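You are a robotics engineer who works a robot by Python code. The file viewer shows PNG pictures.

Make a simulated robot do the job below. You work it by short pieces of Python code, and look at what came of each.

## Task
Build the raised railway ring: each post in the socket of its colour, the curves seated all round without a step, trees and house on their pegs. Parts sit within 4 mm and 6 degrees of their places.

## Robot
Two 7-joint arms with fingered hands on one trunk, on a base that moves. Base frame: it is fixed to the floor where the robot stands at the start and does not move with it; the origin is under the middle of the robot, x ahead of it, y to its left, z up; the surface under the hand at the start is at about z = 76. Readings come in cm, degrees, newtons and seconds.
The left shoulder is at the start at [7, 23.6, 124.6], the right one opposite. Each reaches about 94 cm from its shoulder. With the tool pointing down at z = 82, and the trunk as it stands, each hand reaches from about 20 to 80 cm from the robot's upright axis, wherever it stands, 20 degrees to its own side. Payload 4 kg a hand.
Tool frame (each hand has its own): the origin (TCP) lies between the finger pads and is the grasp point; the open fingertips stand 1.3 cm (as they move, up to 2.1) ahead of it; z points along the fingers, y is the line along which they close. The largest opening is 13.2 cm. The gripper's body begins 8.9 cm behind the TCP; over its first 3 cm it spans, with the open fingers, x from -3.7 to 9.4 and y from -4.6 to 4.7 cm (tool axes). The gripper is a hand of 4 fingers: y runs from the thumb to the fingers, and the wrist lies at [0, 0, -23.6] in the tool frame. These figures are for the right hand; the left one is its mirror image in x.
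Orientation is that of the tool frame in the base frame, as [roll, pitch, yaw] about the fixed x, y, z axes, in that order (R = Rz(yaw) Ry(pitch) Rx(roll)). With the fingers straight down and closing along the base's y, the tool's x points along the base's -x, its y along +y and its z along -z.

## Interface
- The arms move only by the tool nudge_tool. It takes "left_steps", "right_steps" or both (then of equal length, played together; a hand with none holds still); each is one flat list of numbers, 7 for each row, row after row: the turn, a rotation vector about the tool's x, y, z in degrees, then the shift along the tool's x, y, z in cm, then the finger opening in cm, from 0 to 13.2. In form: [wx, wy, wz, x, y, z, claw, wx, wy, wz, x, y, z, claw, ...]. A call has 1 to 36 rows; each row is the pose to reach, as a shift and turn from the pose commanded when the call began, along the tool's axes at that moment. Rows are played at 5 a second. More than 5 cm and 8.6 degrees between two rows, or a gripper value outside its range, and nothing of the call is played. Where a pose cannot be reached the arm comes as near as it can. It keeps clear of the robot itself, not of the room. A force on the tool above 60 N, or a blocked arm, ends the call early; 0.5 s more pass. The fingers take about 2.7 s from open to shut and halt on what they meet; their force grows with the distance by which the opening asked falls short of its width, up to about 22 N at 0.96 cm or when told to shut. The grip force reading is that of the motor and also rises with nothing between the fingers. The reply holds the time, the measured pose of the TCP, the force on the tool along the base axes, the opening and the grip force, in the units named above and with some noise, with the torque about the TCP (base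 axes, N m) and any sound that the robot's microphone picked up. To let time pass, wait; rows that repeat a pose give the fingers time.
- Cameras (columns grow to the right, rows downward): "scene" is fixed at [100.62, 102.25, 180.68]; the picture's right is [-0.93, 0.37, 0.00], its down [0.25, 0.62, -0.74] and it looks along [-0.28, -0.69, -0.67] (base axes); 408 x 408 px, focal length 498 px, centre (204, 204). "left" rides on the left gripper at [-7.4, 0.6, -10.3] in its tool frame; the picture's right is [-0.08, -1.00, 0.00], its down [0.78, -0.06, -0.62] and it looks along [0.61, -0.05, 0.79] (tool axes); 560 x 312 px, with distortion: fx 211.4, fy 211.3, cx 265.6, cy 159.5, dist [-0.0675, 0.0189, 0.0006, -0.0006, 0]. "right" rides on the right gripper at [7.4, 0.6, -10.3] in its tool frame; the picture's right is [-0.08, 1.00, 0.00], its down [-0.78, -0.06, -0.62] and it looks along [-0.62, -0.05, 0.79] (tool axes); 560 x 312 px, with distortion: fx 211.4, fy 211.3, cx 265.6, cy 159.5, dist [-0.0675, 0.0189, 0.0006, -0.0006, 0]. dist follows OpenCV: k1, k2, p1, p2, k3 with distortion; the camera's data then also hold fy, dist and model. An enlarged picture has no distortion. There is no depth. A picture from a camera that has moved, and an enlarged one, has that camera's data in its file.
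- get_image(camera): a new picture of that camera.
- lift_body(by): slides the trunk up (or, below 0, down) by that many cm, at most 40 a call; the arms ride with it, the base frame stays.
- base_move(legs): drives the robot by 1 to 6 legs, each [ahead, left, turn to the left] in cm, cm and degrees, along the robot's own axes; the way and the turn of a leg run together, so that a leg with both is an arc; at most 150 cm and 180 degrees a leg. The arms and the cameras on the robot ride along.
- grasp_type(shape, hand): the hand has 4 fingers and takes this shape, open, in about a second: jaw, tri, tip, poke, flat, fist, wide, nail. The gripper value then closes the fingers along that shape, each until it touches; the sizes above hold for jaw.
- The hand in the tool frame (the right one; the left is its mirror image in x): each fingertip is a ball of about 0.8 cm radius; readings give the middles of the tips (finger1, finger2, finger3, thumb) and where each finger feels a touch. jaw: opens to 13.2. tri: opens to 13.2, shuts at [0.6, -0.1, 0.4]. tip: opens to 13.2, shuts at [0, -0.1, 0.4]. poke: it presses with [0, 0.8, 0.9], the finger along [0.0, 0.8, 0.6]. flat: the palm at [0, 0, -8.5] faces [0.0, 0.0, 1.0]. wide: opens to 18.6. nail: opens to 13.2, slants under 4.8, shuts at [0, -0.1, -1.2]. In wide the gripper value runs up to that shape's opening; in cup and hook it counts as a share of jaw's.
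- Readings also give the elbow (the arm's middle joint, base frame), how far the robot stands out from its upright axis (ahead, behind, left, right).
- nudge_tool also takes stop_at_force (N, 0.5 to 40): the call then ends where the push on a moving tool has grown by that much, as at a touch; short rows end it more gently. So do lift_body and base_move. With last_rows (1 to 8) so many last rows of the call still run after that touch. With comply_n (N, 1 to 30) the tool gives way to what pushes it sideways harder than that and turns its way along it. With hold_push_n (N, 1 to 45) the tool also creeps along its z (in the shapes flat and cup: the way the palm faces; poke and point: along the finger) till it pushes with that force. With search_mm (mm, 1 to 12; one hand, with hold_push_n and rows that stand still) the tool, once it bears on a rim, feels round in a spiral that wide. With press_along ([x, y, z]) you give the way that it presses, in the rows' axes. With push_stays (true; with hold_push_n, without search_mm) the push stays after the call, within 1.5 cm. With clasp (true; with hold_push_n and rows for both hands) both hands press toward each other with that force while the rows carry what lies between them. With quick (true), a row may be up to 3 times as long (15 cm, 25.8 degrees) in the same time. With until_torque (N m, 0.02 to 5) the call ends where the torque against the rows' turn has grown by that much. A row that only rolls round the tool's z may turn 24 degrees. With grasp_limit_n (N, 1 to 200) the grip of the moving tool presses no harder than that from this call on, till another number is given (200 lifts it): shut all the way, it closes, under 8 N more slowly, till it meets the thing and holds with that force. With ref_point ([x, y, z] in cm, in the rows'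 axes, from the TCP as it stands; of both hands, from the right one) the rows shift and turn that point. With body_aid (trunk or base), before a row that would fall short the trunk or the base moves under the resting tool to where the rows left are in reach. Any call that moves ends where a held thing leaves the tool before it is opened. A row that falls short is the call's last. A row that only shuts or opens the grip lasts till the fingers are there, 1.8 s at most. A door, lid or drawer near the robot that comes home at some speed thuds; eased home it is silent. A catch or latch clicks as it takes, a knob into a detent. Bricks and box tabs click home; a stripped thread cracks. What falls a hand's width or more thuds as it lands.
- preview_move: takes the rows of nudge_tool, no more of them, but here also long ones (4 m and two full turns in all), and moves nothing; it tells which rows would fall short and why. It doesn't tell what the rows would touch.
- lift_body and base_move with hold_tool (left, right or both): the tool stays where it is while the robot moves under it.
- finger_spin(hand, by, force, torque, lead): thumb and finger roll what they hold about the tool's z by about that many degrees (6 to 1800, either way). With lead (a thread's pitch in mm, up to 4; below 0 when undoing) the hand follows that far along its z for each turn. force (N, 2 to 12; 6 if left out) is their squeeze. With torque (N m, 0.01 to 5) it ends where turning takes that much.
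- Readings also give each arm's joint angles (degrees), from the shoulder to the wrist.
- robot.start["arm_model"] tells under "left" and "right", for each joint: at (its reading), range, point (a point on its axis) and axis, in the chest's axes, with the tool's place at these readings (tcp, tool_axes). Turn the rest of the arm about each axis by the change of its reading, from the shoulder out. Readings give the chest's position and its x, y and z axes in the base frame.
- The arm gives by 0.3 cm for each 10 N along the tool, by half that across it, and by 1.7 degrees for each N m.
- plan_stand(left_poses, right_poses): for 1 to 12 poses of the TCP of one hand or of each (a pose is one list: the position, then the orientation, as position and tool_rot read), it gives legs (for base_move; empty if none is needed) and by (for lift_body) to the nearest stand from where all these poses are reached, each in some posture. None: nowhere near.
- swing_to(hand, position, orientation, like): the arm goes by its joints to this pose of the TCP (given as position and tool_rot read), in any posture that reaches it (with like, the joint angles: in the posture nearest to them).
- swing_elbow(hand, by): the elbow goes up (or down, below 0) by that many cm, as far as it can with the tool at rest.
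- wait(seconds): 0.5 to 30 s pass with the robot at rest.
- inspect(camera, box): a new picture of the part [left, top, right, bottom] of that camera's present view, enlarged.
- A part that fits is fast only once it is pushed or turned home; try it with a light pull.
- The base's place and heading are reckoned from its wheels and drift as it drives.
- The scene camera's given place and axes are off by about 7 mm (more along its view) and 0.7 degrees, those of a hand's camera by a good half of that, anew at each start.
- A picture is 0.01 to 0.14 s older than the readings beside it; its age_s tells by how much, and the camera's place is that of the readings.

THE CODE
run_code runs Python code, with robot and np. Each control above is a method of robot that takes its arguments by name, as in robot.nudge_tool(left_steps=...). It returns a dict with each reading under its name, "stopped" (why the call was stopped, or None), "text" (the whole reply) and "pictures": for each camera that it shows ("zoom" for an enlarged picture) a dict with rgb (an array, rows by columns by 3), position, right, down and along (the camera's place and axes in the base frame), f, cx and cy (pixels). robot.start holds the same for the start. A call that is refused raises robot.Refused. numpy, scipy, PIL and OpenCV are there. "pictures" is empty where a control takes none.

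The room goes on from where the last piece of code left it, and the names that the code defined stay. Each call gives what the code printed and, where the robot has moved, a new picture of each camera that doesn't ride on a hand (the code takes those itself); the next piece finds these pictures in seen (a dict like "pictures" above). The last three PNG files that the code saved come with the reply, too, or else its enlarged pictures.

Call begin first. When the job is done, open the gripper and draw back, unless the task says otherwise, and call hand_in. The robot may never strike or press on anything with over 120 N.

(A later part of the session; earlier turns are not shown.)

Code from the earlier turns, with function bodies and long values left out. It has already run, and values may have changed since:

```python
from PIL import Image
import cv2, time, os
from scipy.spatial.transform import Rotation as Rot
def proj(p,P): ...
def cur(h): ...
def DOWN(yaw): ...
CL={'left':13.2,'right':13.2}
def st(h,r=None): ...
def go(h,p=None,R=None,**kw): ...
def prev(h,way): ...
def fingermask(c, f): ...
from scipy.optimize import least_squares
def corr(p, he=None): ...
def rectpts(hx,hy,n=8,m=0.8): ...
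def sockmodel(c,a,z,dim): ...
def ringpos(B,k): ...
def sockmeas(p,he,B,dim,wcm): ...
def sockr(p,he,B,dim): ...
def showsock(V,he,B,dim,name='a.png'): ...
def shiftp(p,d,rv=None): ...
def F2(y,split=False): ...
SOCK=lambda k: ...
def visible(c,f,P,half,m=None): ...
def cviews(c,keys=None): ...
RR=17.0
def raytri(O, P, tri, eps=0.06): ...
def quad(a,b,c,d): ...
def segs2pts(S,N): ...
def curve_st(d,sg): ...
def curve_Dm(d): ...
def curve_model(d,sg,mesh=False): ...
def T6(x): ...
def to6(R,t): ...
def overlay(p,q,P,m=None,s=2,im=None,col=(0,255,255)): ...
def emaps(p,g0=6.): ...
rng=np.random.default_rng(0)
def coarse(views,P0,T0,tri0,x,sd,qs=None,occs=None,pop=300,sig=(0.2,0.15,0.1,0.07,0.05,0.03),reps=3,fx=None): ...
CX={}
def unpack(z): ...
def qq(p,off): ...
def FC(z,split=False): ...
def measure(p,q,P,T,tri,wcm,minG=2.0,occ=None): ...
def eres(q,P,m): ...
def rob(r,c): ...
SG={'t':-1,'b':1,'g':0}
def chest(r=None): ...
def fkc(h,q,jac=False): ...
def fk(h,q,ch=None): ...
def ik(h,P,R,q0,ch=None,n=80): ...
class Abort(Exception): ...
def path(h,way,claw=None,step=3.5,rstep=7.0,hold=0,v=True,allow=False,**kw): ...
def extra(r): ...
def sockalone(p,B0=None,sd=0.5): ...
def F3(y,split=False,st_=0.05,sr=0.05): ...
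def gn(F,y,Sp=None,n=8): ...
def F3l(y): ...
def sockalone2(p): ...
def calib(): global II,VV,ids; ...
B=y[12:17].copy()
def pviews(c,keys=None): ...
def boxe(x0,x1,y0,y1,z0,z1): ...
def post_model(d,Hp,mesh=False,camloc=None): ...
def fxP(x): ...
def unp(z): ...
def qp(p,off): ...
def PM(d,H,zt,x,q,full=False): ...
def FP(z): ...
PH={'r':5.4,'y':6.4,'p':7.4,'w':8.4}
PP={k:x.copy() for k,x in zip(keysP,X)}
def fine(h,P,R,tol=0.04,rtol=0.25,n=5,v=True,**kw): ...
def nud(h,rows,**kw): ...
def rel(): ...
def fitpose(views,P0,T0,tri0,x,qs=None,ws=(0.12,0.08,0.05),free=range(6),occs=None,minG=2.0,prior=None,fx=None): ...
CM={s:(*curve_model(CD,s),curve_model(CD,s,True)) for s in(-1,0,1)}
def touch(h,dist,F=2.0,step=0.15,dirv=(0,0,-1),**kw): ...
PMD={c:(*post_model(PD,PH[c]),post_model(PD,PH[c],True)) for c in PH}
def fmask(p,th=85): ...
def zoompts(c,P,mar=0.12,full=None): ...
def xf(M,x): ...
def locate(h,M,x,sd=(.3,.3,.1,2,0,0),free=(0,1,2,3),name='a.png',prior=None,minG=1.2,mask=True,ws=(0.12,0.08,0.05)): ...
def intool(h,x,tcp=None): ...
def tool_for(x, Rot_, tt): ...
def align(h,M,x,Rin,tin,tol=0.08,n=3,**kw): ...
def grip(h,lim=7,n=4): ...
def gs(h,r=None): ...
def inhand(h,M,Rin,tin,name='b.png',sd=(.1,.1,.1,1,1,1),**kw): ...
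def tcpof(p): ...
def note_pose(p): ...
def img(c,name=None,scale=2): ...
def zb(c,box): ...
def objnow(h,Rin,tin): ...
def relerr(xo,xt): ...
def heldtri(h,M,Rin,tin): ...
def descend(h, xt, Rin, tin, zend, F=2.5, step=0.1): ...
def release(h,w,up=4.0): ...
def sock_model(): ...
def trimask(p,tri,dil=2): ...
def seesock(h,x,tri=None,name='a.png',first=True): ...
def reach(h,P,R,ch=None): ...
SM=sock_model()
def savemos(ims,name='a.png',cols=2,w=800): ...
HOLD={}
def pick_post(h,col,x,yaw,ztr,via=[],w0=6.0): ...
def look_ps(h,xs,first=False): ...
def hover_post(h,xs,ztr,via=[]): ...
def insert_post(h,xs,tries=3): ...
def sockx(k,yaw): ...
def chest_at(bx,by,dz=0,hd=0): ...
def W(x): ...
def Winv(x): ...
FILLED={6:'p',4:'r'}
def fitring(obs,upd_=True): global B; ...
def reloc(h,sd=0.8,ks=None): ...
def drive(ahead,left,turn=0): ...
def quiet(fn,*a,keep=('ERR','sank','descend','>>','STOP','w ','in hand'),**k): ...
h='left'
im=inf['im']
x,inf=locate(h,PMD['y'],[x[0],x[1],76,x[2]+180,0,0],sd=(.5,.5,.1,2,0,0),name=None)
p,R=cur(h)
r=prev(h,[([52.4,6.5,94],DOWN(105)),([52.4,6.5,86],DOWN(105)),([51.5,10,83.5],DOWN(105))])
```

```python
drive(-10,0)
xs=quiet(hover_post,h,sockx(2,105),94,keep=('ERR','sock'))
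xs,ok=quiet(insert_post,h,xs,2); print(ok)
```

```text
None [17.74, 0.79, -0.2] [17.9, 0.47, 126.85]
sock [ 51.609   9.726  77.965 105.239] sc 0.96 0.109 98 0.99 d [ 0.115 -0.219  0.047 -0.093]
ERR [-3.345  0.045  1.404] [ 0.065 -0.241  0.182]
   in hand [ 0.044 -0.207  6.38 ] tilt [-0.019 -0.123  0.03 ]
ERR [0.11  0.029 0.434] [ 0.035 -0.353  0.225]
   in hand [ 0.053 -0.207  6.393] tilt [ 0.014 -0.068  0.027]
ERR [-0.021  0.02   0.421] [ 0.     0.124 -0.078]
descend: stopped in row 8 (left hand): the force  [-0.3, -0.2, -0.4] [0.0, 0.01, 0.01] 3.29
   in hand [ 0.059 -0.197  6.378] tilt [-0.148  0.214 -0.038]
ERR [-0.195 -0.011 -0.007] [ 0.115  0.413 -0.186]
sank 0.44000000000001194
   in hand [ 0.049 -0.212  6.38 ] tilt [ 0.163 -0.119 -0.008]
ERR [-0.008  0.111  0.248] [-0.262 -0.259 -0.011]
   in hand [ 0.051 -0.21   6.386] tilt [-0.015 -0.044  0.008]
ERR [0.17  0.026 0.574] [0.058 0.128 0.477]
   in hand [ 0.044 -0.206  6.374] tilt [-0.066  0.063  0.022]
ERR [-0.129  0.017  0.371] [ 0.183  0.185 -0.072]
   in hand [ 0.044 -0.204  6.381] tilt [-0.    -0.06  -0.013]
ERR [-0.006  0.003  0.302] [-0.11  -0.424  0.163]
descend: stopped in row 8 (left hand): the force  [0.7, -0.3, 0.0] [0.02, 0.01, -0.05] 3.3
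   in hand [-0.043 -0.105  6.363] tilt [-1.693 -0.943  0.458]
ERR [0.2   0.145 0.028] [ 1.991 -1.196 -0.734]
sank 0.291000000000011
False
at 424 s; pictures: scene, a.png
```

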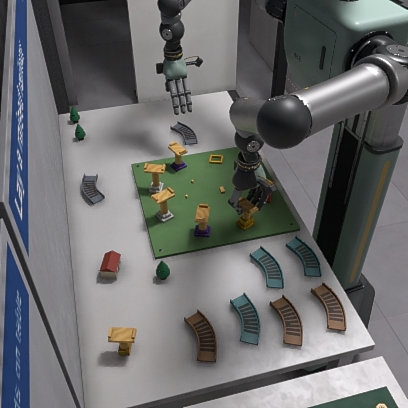

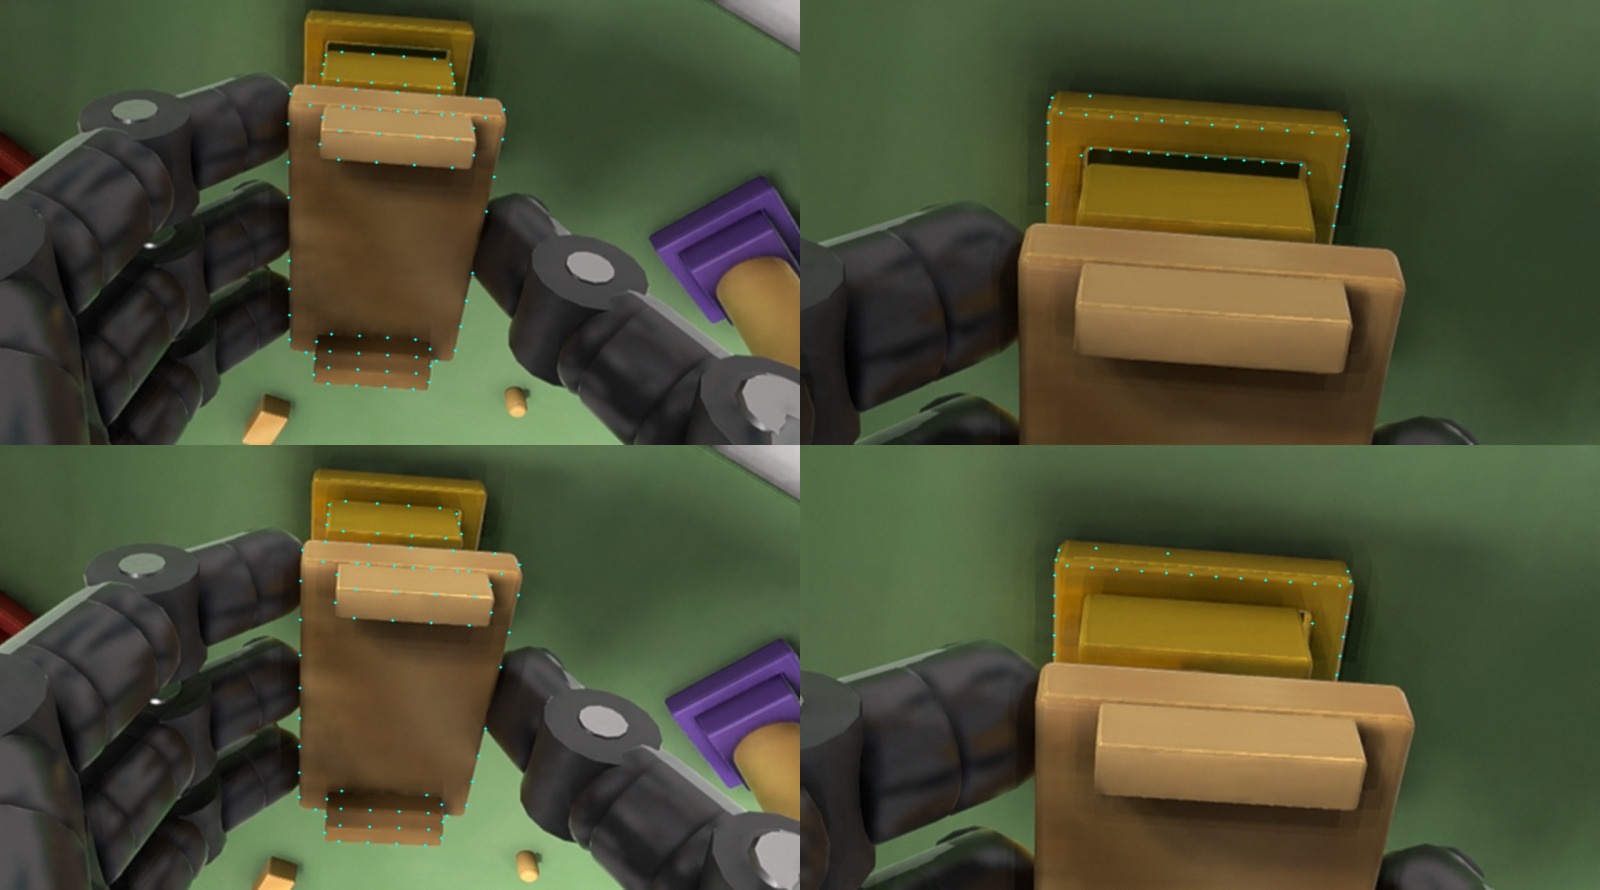

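```python
def corr_move(h,xt,gain=0.8,hold=2,**kw):
    M,Rin,tin=HOLD[h]; xo=objnow(h,Rin,tin); Ro,to=T6(xo); Rt,tt=T6(xt)
    rv=Rot.from_matrix(Rt@Ro.T).as_rotvec(); g=gain if np.linalg.norm(tt-to)<0.4 else 1
    gr=1 if np.degrees(np.linalg.norm(rv))>1 else 0.5
    P,R=tool_for(to6(Rot.from_rotvec(rv*gr).as_matrix()@Ro,to+(tt-to)*g),Rin,tin)
    return go(h,P,R,step=1,hold=hold,v=False,**kw)
def insert_post(h,xs,tries=3):
    IM=[]
    for t in range(tries):
        for i in range(7):
            corr_move(h,xs+[0,0,0.4 if i==0 else 0.17,0,0,0]); xs,e,a,ims=look_ps(h,xs)
            if i>0 and np.abs(e[:2]).max()<0.055 and np.abs(a).max()<0.9: break
        IM=ims; M,Rin,tin=HOLD[h]; z0=cur(h)[0][2]
        descend(h,xs,Rin,tin,-1.2,F=2.5); xs,e,a,ims=look_ps(h,xs); savemos(IM+ims); print('sank',z0-cur(h)[0][2])
        if e[2]<-0.6: return xs,True
    return xs,False
xs,ok=quiet(insert_post,h,xs,2,keep=('ERR','sank','desc')); print(ok); st(h)
```

```text
ERR [-0.053  0.017  0.401] [ 0.264  0.516 -0.29 ]
ERR [ 0.019 -0.064  0.357] [-0.19   0.217 -0.079]
ERR [ 0.002 -0.084  0.077] [-0.026  0.222 -0.426]
ERR [-0.012  0.057  0.19 ] [-0.144  0.061  0.036]
ERR [0.012 0.029 0.141] [ 0.03  -0.03   0.018]
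descend: stopped in row 4 (left hand): the force  [-0.5, 0.3, 0.6] [0.0, 0.0, 0.04] 3.24
ERR [-0.111 -0.016  0.025] [-0.849  1.557  0.545]
sank 0.10999999999999943
ERR [-0.07   0.039  0.281] [-0.071  0.184 -0.027]
ERR [0.045 0.005 0.254] [ 0.07   0.245 -0.17 ]
descend: stopped in row 13 (left hand): the force [-1.1, 0.0, 0.8] [0.01, 0.02, -0.01] 3.24
ERR [-0.035  0.037 -0.873] [ 0.582 -0.405 -0.319]
sank 1.1219999999999999
True
left pos [51.768, 9.777, 83.537] rot [179.736, 1.008, -74.51] F [-1.1, 0.0, 0.8] w 3.24 g 6.8 q [95.6, 19.9, -122.1, 126.6, -62.7, -12.5, 27.8]
at 433 s; pictures: scene, a.png
```

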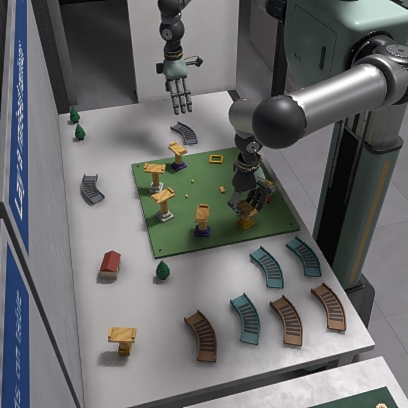

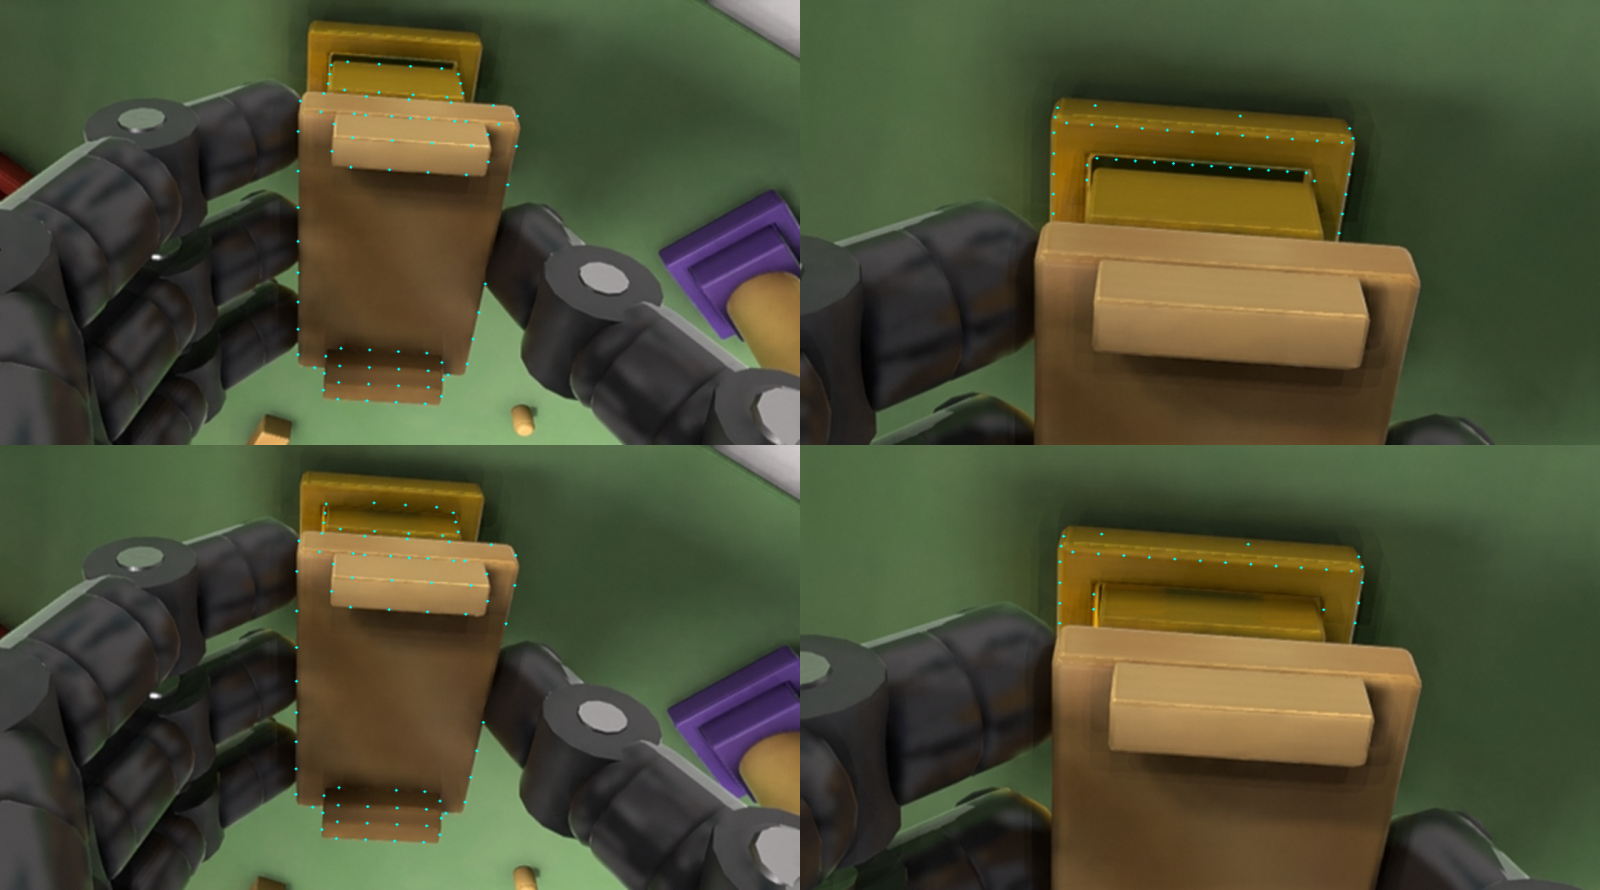

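```python
release(h,5.6,8); FILLED[2]='y'
fitring([(2,xs)]) if False else None
go(h,[70,30,93],DOWN(155),v=False)
drive(10.5,2)
x=W(PP['y2']); go(h,[88.5,38,90],DOWN(155),hold=2)
x,inf=locate(h,PMD['y'],[x[0],x[1],76,x[2]+180,0,0],sd=(.5,.5,.1,2,0,0),name=None)
quiet(pick_post,'left','y',x,x[3],88,w0=5.8)
```

```text
None [27.93, 2.46, -0.3] [28.34, 2.33, 126.82]
left pos [88.4, 38.16, 90.03] rot [-179.9, 0.0, -25.1] F [0.6, -0.4, 0.1] w 5.52 g 0.1 q [103.0, 41.4, -124.7, 77.4, -66.4, 14.9, 11.3]
loc [ 94.992  35.478  75.891 155.057   0.      0.   ] sc 0.78 0.094 86 0.93 sig [0.027 0.011 0.036 0.155]
w 3.21 g 6.8 F [-0.3, 0.9, 0.6] tips [[-2.24, 2.38, 0.53], [0.04, 2.47, 0.47], [2.25, 2.36, 0.47], [0.03, -2.66, 0.39]] touch ['left_touch: [[-2.3, 1.
   in hand [-0.056 -0.125  6.508] tilt [ 0.488  0.301 -0.075]
w 3.21 g 6.6 F [1.0, -0.3, -0.3] tips [[-2.24, 2.38, 0.53], [0.04, 2.47, 0.47], [2.25, 2.36, 0.47], [0.03, -2.66, 0.39]] touch ['left_touch: [[-2.27,
at 452 s; pictures: scene, a.png
```

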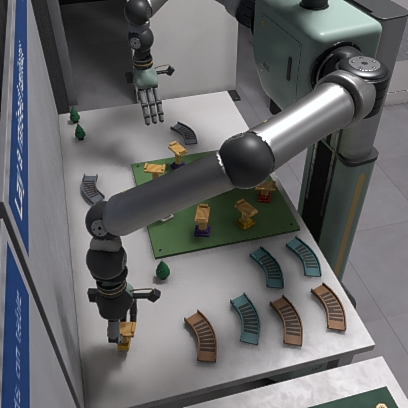

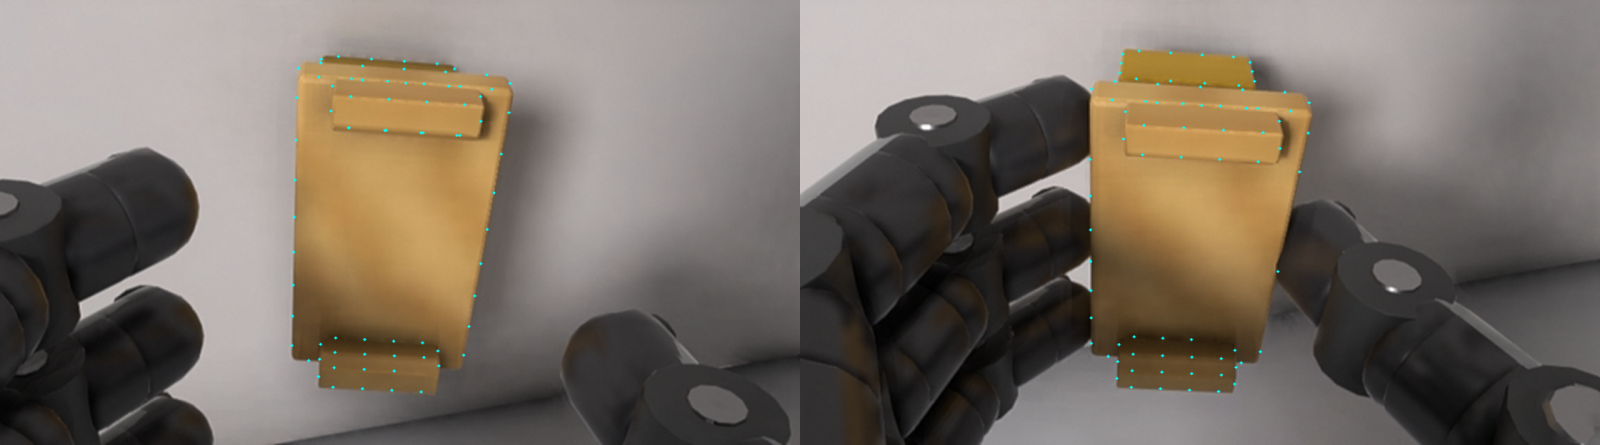

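```python
p,R=cur(h); path(h,[(np.r_[p[:2],88],R),([85,33,96],R),([73,22,96],DOWN(110))])
drive(-16,-19)
def seesock(h,x,tri=None,name='a.png',first=True):
    x=np.array(x,float); x00=x.copy(); p=zoompts(h,xf(SM,x),mar=0.4 if first else 0.25); occ=None if tri is None else [trimask(p,tri)]
    emaps(p,g0=3.)
    x,sc=coarse([p],*SM,x,(.55,.55,.04,.7,0,0) if first else (.15,.15,.01,.1,0,0),occs=occ,sig=((0.4,0.25) if first else ())+(0.15,0.1,0.06,0.035,0.02),reps=3,pop=300)
    x[2]=x00[2] if not first else x[2]
    x,inf=fitpose([p],*SM,x,free=(0,1,2,3),occs=occ,minG=0.8,ws=(0.08,0.06,0.05),prior=(1,1,0.1 if first else 0.03,.3,1,1))
    im=overlay(p,corr(p),xf(SM,x),inf['ms'][0])
    if name: Image.fromarray(im).save(name)
    print('sock',x[:4],'sc %.2f'%sc,inf['med'],inf['n'],inf['inl'],'d',x[:4]-x00[:4]); return x,im
xs=quiet(hover_post,h,sockx(5,60),96,keep=('ERR','sock','left'))
```

```text
left pos [73.01, 21.9, 95.82] rot [-180.0, 0.4, -69.6] F [1.1, 1.3, 0.8] w 3.21 g 6.8 q [112.5, 40.6, -118.2, 121.1, -70.5, 7.8, 8.3]
None [11.21, -16.58, -0.2] [11.65, -17.04, 126.88]
left pos [45.9, -24.4, 85.82] rot [179.6, 0.0, -119.9] F [-0.6, 0.4, -1.1] w 3.21 g 6.9 q [99.1, -7.4, -116.5, 108.0, -61.0, 0.7, -6.2]
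sock [ 47.89  -21.209  77.999  60.08 ] sc 0.97 0.071 98 0.98 d [ 0.318  0.035  0.082 -0.252]
ERR [-3.469  0.078  1.468] [ 0.114 -0.239 -0.001]
at 460 s; pictures: scene, a.png
```

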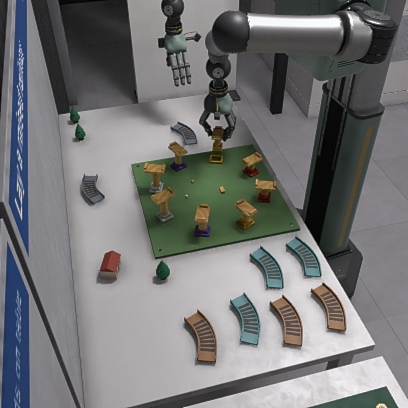

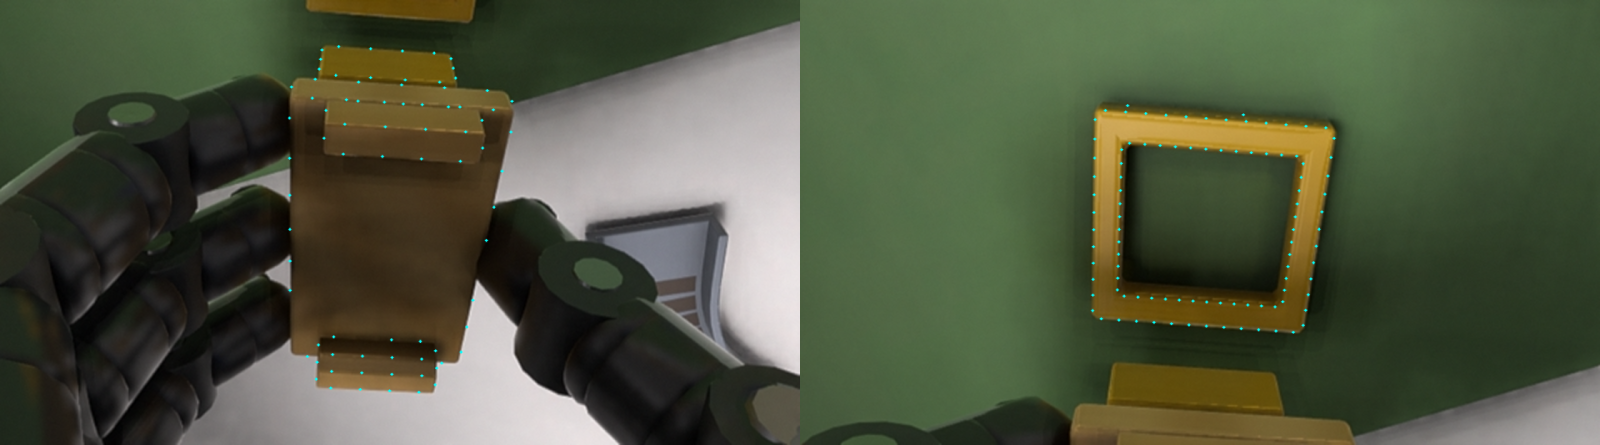

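```python
xs,ok=quiet(insert_post,h,xs,3,keep=('ERR','sank','desc')); print(ok)
```

```text
ERR [0.03  0.104 0.453] [ 0.047 -0.194 -0.005]
ERR [0.035 0.055 0.103] [0.052 0.06  0.157]
ERR [-0.112 -0.005  0.049] [ 0.025 -0.218  0.281]
ERR [0.132 0.083 0.364] [0.028 0.01  0.233]
ERR [ 0.002 -0.053  0.213] [ 0.045 -0.128 -0.366]
descend: stopped in row 15 (left hand): the force [-1.1, -0.8, 1.3] [-0.02, -0.03, -0.01] 3.22
ERR [-0.049  0.012 -0.866] [ 0.443 -0.157 -0.051]
sank 1.1509999999999962
True
at 469 s; pictures: scene, a.png
```

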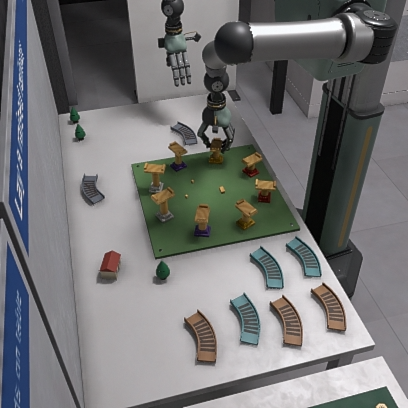

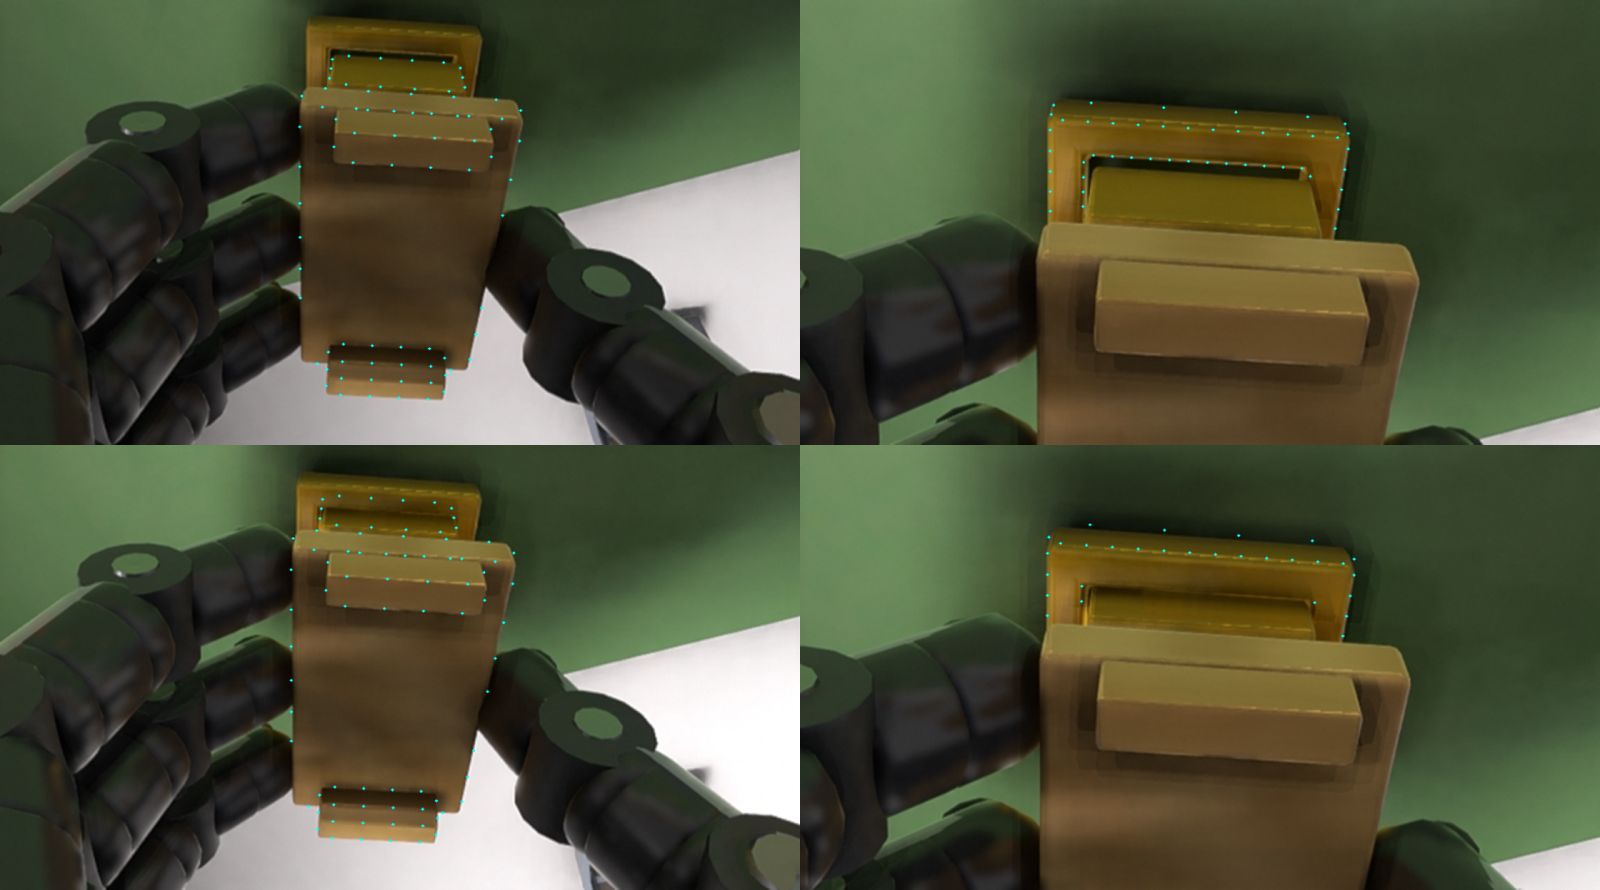

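```python
release(h,5.6,10); FILLED[5]='y'
go(h,[52,-5,97],DOWN(120),claw=13.2,v=False)
drive(-3,15)
def mul(a,b):
    Ra,ta=T6(a); Rb,tb=T6(b); return to6(Ra@Rb,Ra@tb+ta)
def inv(a): R,t=T6(a); return to6(R.T,-R.T@t)
ZB=77.15   # board top in vision heights
SC={}
for k in range(8):
    a=45*k; c=RR*np.array([np.cos(np.radians(a)),np.sin(np.radians(a))])
    SC['s%d'%k]=[SM,np.array([c[0],c[1],0.8,a,0,0])]; SC['P%d'%k]=[PMD[FILLED[k]],np.array([c[0],c[1],0,a,0,0])]
RING=np.array([56.2,-6.5,ZB,15.3,0,0])
def wtri(names=None,ring=None):
    ring=RING if ring is None else ring; out=[]
    for n,(M,x) in SC.items():
        if names is None or n in names: R,t=T6(mul(ring,x)); out.append(M[2]@R.T+t)
    return np.concatenate(out)
def culltri(q,tri,shape):
    dep=(tri-q['position'])@q['along']; ok=dep.min(1)>1; tri=tri[ok]; uv=proj(q,tri); H,Wd=shape[:2]
    return tri[(uv[...,0].max(1)>0)&(uv[...,0].min(1)<Wd)&(uv[...,1].max(1)>0)&(uv[...,1].min(1)<H)]
def scene_meas(p,q,ring,w,extra_tri=None,names=None,minG=1.0):
    tri=wtri(ring=ring); tri=tri if extra_tri is None else np.r_[tri,extra_tri]; tri=culltri(q,tri,p['rgb'].shape); H,Wd=p['rgb'].shape[:2]; out={}
    if 'occ' not in p: p['occ']=fmask(p) if p['cam']!='scene' else None
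    for n,(M,x) in SC.items():
        if names is not None and n not in names: continue
        R,t=T6(mul(ring,x)); P=M[0]@R.T+t; dep=(P-q['position'])@q['along']; uv=proj(q,P)
        idx=np.where((dep>3)&(uv[:,0]>3)&(uv[:,0]<Wd-4)&(uv[:,1]>3)&(uv[:,1]<H-4))[0]
        if len(idx)<4: continue
        m=measure(p,q,P[idx],M[1][idx]@R.T,tri,w,minG,p['occ'])
        if m[2].sum()>=3: out[n]=(idx,m)
    return out
def scene_res(q,ring,ms,poses=None):
    Rr,tr=T6(ring); out=[]
    for n,(idx,m) in ms.items():
        R,t=T6(SC[n][1] if poses is None or n not in poses else poses[n]); out.append(eres(q,(SC[n][0][0][idx]@R.T+t)@Rr.T+tr,m))
    return np.concatenate(out) if out else np.zeros(0)
def scene_over(p,q,ring,ms,im=None):
    if im is None: im=cv2.resize(p['rgb'],None,fx=2,fy=2,interpolation=cv2.INTER_CUBIC)
    for n,(idx,m) in ms.items(): im=overlay(p,q,xf(SC[n][0],mul(ring,SC[n][1]))[idx],m,im=im)
    return im
def scene_coarse(views,ring,sd,extra_tri=None):
    # coarse search of ring pose using visible points only
    names=list(SC); P0=np.concatenate([xf(*SC[n]) for n in names]); T0=np.concatenate([SC[n][0][1]@T6(SC[n][1])[0].T for n in names])
    R,t=T6(ring); x=np.array(ring,float); sd=np.array(sd,float); D=[]
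    for p in views:
        q=corr(p); P=P0@R.T+t; uv=proj(q,P); H,Wd=p['rgb'].shape[:2]; dep=(P-q['position'])@q['along']
        idx=np.where((dep>3)&(uv[:,0]>3)&(uv[:,0]<Wd-4)&(uv[:,1]>3)&(uv[:,1]<H-4))[0]
        tri=wtri(ring=ring); tri=tri if extra_tri is None else np.r_[tri,extra_tri]; tri=culltri(q,tri,p['rgb'].shape)
        if 'occ' not in p: p['occ']=fmask(p) if p['cam']!='scene' else None
        if len(idx)==0: continue
        idx=idx[~raytri(q['position'],P[idx],tri)]
        if p['occ'] is not None: idx=idx[~p['occ'][uv[idx,1].astype(int),uv[idx,0].astype(int)]]
        if len(idx)<5: continue
        t2=proj(q,P[idx]+0.02*T0[idx]@R.T)-uv[idx]; k=np.round((np.arctan2(t2[:,1],t2[:,0])+np.pi/2)/(np.pi/8)).astype(int)%8
        D.append((p,q,P0[idx],k,np.median(dep[idx])))
    for sg in [s for s in (0.5,0.3,0.2,0.12,0.07,0.04) if s<=max(sd[0],0.12)*1.1]:
        Es=[np.array([cv2.GaussianBlur(e,(0,0),max(.6,sg*q['f']/dp)) for e in emaps(p,4.)]) for p,q,_,_,dp in D]
        for rep in range(3):
            X=x+rng.normal(size=(200,6))*sd; X[0]=x; Rs=Rot.from_euler('ZYX',X[:,3:],degrees=True).as_matrix(); sc=0
            for (p,q,Pv,k,_),E in zip(D,Es):
                uv=proj(q,np.einsum('nij,pj->npi',Rs,Pv)+X[:,None,:3]); H,Wd=E.shape[1:]
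                sc=sc+E[k[None],np.clip(np.round(uv[...,1]).astype(int),0,H-1),np.clip(np.round(uv[...,0]).astype(int),0,Wd-1)].sum(1)
            e=X[np.argsort(-sc)[:16]]; x=e.mean(0); sd=0.5*sd+0.5*e.std(0)
    return x
def fit_ring(views,ring,sd=(.2,.2,.1,.15,0,0),extra_tri=None,ws=(0.12,0.08,0.05),v=True):
    x0=np.array(ring,float); x0[4:]=0; x=x0.copy() if sd is None else scene_coarse(views,x0,sd,extra_tri); qs=[corr(p) for p in views]
    for w in ws:
        mss=[scene_meas(p,q,x,w,extra_tri) for p,q in zip(views,qs)]
        F=lambda u:np.concatenate([scene_res(q,u,ms) for q,ms in zip(qs,mss)])
        s=least_squares(lambda u:np.r_[rob(F(u),w*3),(u-x0)/np.array([2,2,.3,2,.15,.15])*0.5],x,max_nfev=10,x_scale='jac'); x=s.x
    r=F(x); sg=np.sqrt(np.diag(np.linalg.pinv(s.jac.T@s.jac)))*0.3
    if v: print('ring',x,'med %.3f'%np.median(np.abs(r)),len(r),'inl %.2f'%(np.abs(r)<.35).mean(),'sig',sg)
    return x,mss
def ring_views(h,ks=range(8),minvis=0.5):
    f=img(h); q=corr(f); m=fingermask(h,f) if CL[h]>10 else np.zeros(f['rgb'].shape[:2]); out=[]
    for k in ks:
        P=np.r_[xf(SM,mul(RING,SC['s%d'%k][1])),xf(SC['P%d'%k][0],mul(RING,SC['P%d'%k][1]))]
        if ((P-q['position'])@q['along']).min()<4: continue
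        uv=proj(q,P); ok=(uv[:,0]>0)&(uv[:,0]<559)&(uv[:,1]>0)&(uv[:,1]<311); ok[ok]=m[uv[ok,1].astype(int),uv[ok,0].astype(int)]==0
        if ok.mean()>minvis: p=zoompts(h,P[ok],mar=0.15,full=f); p['k']=k; out.append(p)
    return out
SURV=[]
for P,yw in [([50,-2,98],180),([56,4,97],110),([62,-2,97],20)]:
    go(h,P,DOWN(yw),hold=2,v=False); vs=ring_views(h); x,mss=fit_ring(vs,RING,sd=(.4,.4,.1,.4,0,0)); SURV.append([vs,x]); print([p['k'] for p in vs])
    RING=np.r_[x[:4],0,0]
savemos([scene_over(p,corr(p),x,ms) for p,ms in zip(vs,mss)],'a.png',3,600)
```

```text
None [8.6, -1.69, -0.7] [9.04, -1.61, 127.18]
ring [56.054 -6.895 77.247 14.806 -0.059  0.093] med 0.171 1169 inl 0.73 sig [0.003 0.003 0.004 0.012 0.018 0.023]
[0, 1, 2, 5, 7]
ring [56.174 -6.83  77.129 14.86  -0.077  0.009] med 0.175 1201 inl 0.73 sig [0.003 0.004 0.005 0.01  0.021 0.015]
[0, 1, 2, 3, 6, 7]
ring [56.134 -6.791 77.156 14.837 -0.01   0.011] med 0.200 1184 inl 0.71 sig [0.003 0.003 0.004 0.01  0.017 0.019]
[1, 2, 3, 4, 5, 6, 7]
at 486 s; pictures: scene, a.png
```

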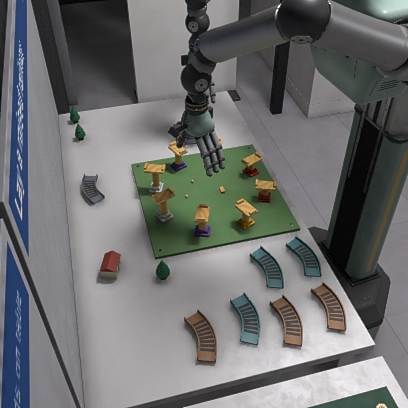

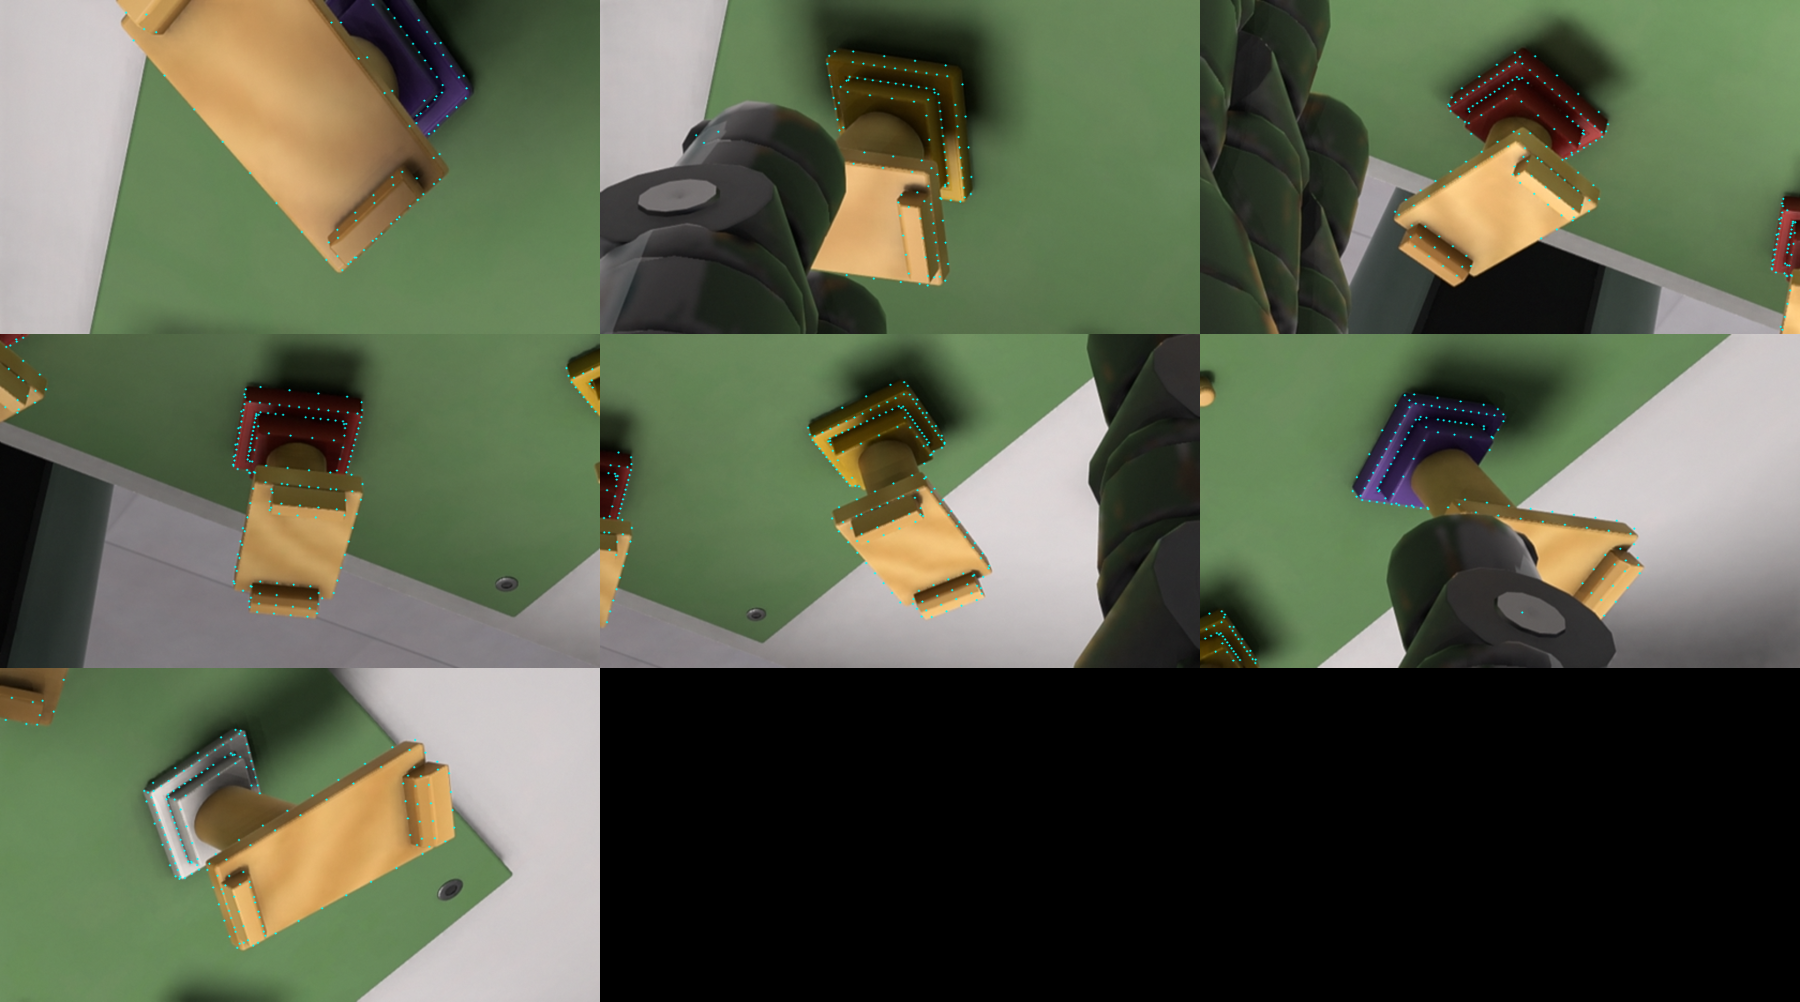

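```python
for P,yw in [([58,-8,97],150),([55,-6,97],225)]:
    go(h,P,DOWN(yw),hold=2,v=False); vs=ring_views(h); x,mss=fit_ring(vs,RING); SURV.append([vs,x]); print([p['k'] for p in vs])
def bundle(SURV,free,ws=(0.12,0.08,0.05),prior=(.2,.2,.2,1.5,1.5,1.5),c0=3,its=4):
    names=list(free); nS=len(SURV); x0={n:SC[n][1].copy() for n in names}
    for w in ws:
        blocks=[]
        for si,(vs,ring) in enumerate(SURV):
            for p in vs:
                q=corr(p)
                for n,(idx,m) in scene_meas(p,q,ring,w,p.get('xtri')).items(): blocks.append((si,q,n,idx,m))
        for it in range(its):
            N=6*(nS+len(names)); A=np.zeros((N,N)); b=np.zeros(N); rs=[]
            for si,q,n,idx,m in blocks:
                P0=SC[n][0][0][idx]
                def f(u): Rr,tr=T6(u[:6]); R,t=T6(u[6:]); return eres(q,(P0@R.T+t)@Rr.T+tr,m)
                u=np.r_[SURV[si][1],SC[n][1]]; r=f(u); rs.append(r); cols=list(range(6*si,6*si+6))
                if n in x0: j=6*(nS+names.index(n)); cols+=list(range(j,j+6))
                J=np.array([(f(u+1e-3*np.eye(12)[i])-r)/1e-3 for i in range(len(cols))]).T; wt=1/(1+(r/(w*c0))**2)
                A[np.ix_(cols,cols)]+=J.T@(J*wt[:,None]); b[cols]-=J.T@(r*wt)
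            for si in range(nS):
                wv=(0.5/np.array([5,5,5,5,.15,.15]))**2; i=np.arange(6*si,6*si+6); A[i,i]+=wv; b[i[4:]]-=wv[4:]*SURV[si][1][4:]
            for j,n in enumerate(names):
                wv=(0.3/np.array(prior))**2; i=np.arange(6*(nS+j),6*(nS+j)+6); A[i,i]+=wv; b[i]-=wv*(SC[n][1]-x0[n])
            d=np.linalg.solve(A,b).reshape(-1,6)
            for si in range(nS): SURV[si][1]=SURV[si][1]+d[si]
            for j,n in enumerate(names): SC[n][1]=SC[n][1]+d[nS+j]
    r=np.concatenate(rs); print('bundle med %.3f inl %.2f n %d'%(np.median(np.abs(r)),(np.abs(r)<.35).mean(),len(r)))
    return np.sqrt(np.diag(np.linalg.inv(A))).reshape(-1,6)[nS:]*0.3
def postnom(k): a=45*k; return np.array([RR*np.cos(np.radians(a)),RR*np.sin(np.radians(a)),0,a,0,0])
sg=bundle(SURV,['P%d'%k for k in range(8)])
for k in range(8):
    e,a=relerr(SC['P%d'%k][1],postnom(k)); top=relerr(mul(SC['P%d'%k][1],[0,0,PH[FILLED[k]],0,0,0]),mul(postnom(k),[0,0,PH[FILLED[k]],0,0,0]))[0]; print(k,e,a,'top',top)
for vs,x in SURV: print(x)
```

```text
ring [56.109 -6.897 77.171 14.845 -0.032  0.101] med 0.174 1030 inl 0.77 sig [0.003 0.003 0.005 0.012 0.024 0.023]
[0, 1, 5, 6, 7]
ring [56.156 -6.98  77.094 14.732 -0.12   0.004] med 0.200 878 inl 0.68 sig [0.006 0.005 0.009 0.023 0.041 0.032]
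[0, 1, 2, 3]
bundle med 0.150 inl 0.79 n 5470
0 [ 0.009 -0.033  0.008] [ 0.041  0.096 -0.053] top [ 0.023 -0.039  0.008]
1 [-0.023  0.019  0.002] [-0.034 -0.005 -0.226] top [-0.023  0.023  0.002]
2 [-0.044 -0.044 -0.   ] [ 0.052  0.093 -0.113] top [-0.034 -0.05  -0.   ]
3 [-0.044 -0.02   0.015] [-0.283  0.099  0.028] top [-0.034  0.006  0.015]
4 [ 0.047 -0.031  0.005] [-0.397  0.082  0.144] top [0.055 0.007 0.005]
5 [-0.017  0.018  0.015] [0.004 0.095 0.323] top [-0.006  0.018  0.015]
6 [-0.087 -0.029  0.058] [-0.016  0.085  0.085] top [-0.076 -0.027  0.058]
7 [-0.032 -0.007  0.018] [ 0.047 -0.036 -0.017] top [-0.037 -0.014  0.018]
[56.05  -6.883 77.251 14.779 -0.043  0.023]
[56.182 -6.821 77.13  14.849 -0.015 -0.013]
[56.15  -6.782 77.167 14.837  0.013  0.018]
[56.116 -6.883 77.175 14.803  0.047  0.022]
[56.153 -6.987 77.118 14.74  -0.078 -0.027]
at 493 s; pictures: scene, 1006_zoom.png, 1007_zoom.png, 1008_zoom.png
```

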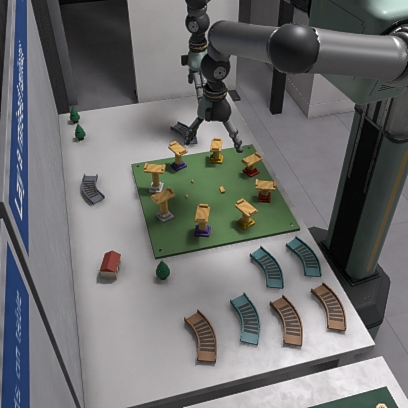

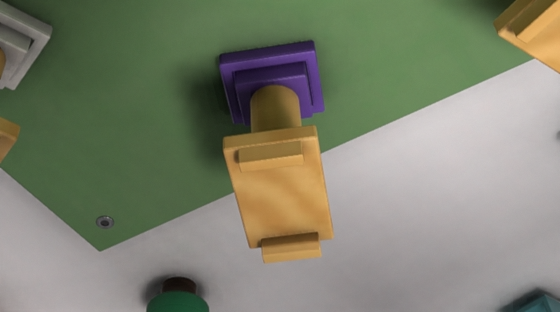

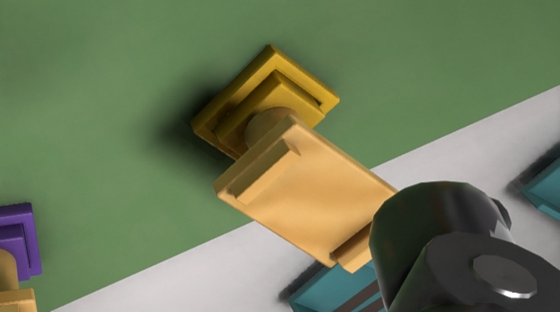

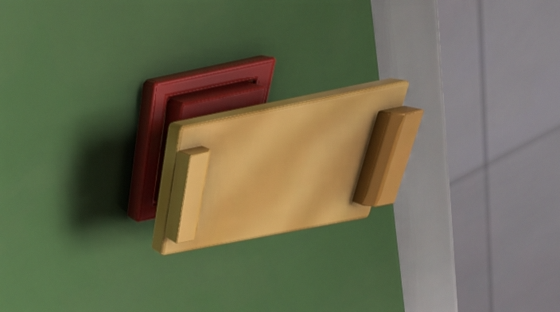

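```python
RING=np.array([56.13,-6.86,77.16,14.8,0,0]); B[:3]=RING[[0,1,3]]
def cw(k): x=CX[k].copy(); w=W(x[[0,1,3]]); x[[0,1,3]]=w; x[2]=76.25; x[4]=2.55*abs(SG[k[0]]); x[5]=-5.88*SG[k[0]]; return x
def hover_curve(h,k,side,ztr,via=[],w0=6.6):
    x=cw(k); M=CM[SG[k[0]]]; Rg=DOWN(x[3]-90*side); p,R=cur(h)
    path(h,[(np.r_[p[:2],max(p[2],ztr)],R)]+via+[([x[0],x[1],ztr],Rg),([x[0],x[1],82],Rg)],claw=w0,hold=1)
    x,inf=locate(h,M,x,sd=(.4,.4,.1,1.5,0,0),minG=1.5); return x,inf
h='left'
x,inf=hover_curve(h,'t2',1,92,via=[([54,12,95],DOWN(150))]); img(h,'b.png');
```

```text
left pos [52.64, 26.68, 81.81] rot [179.5, -0.1, -92.8] F [0.0, 0.3, 0.7] w 6.65 g 0.1 q [96.0, 51.8, -125.2, 112.8, -60.3, -7.6, -34.6]
loc [ 52.563  26.84   76.469 175.3     2.55    5.88 ] sc 0.78 0.353 101 0.5 sig [0.01  0.017 0.025 0.1  ]
at 500 s; pictures: scene, a.png, b.png
```

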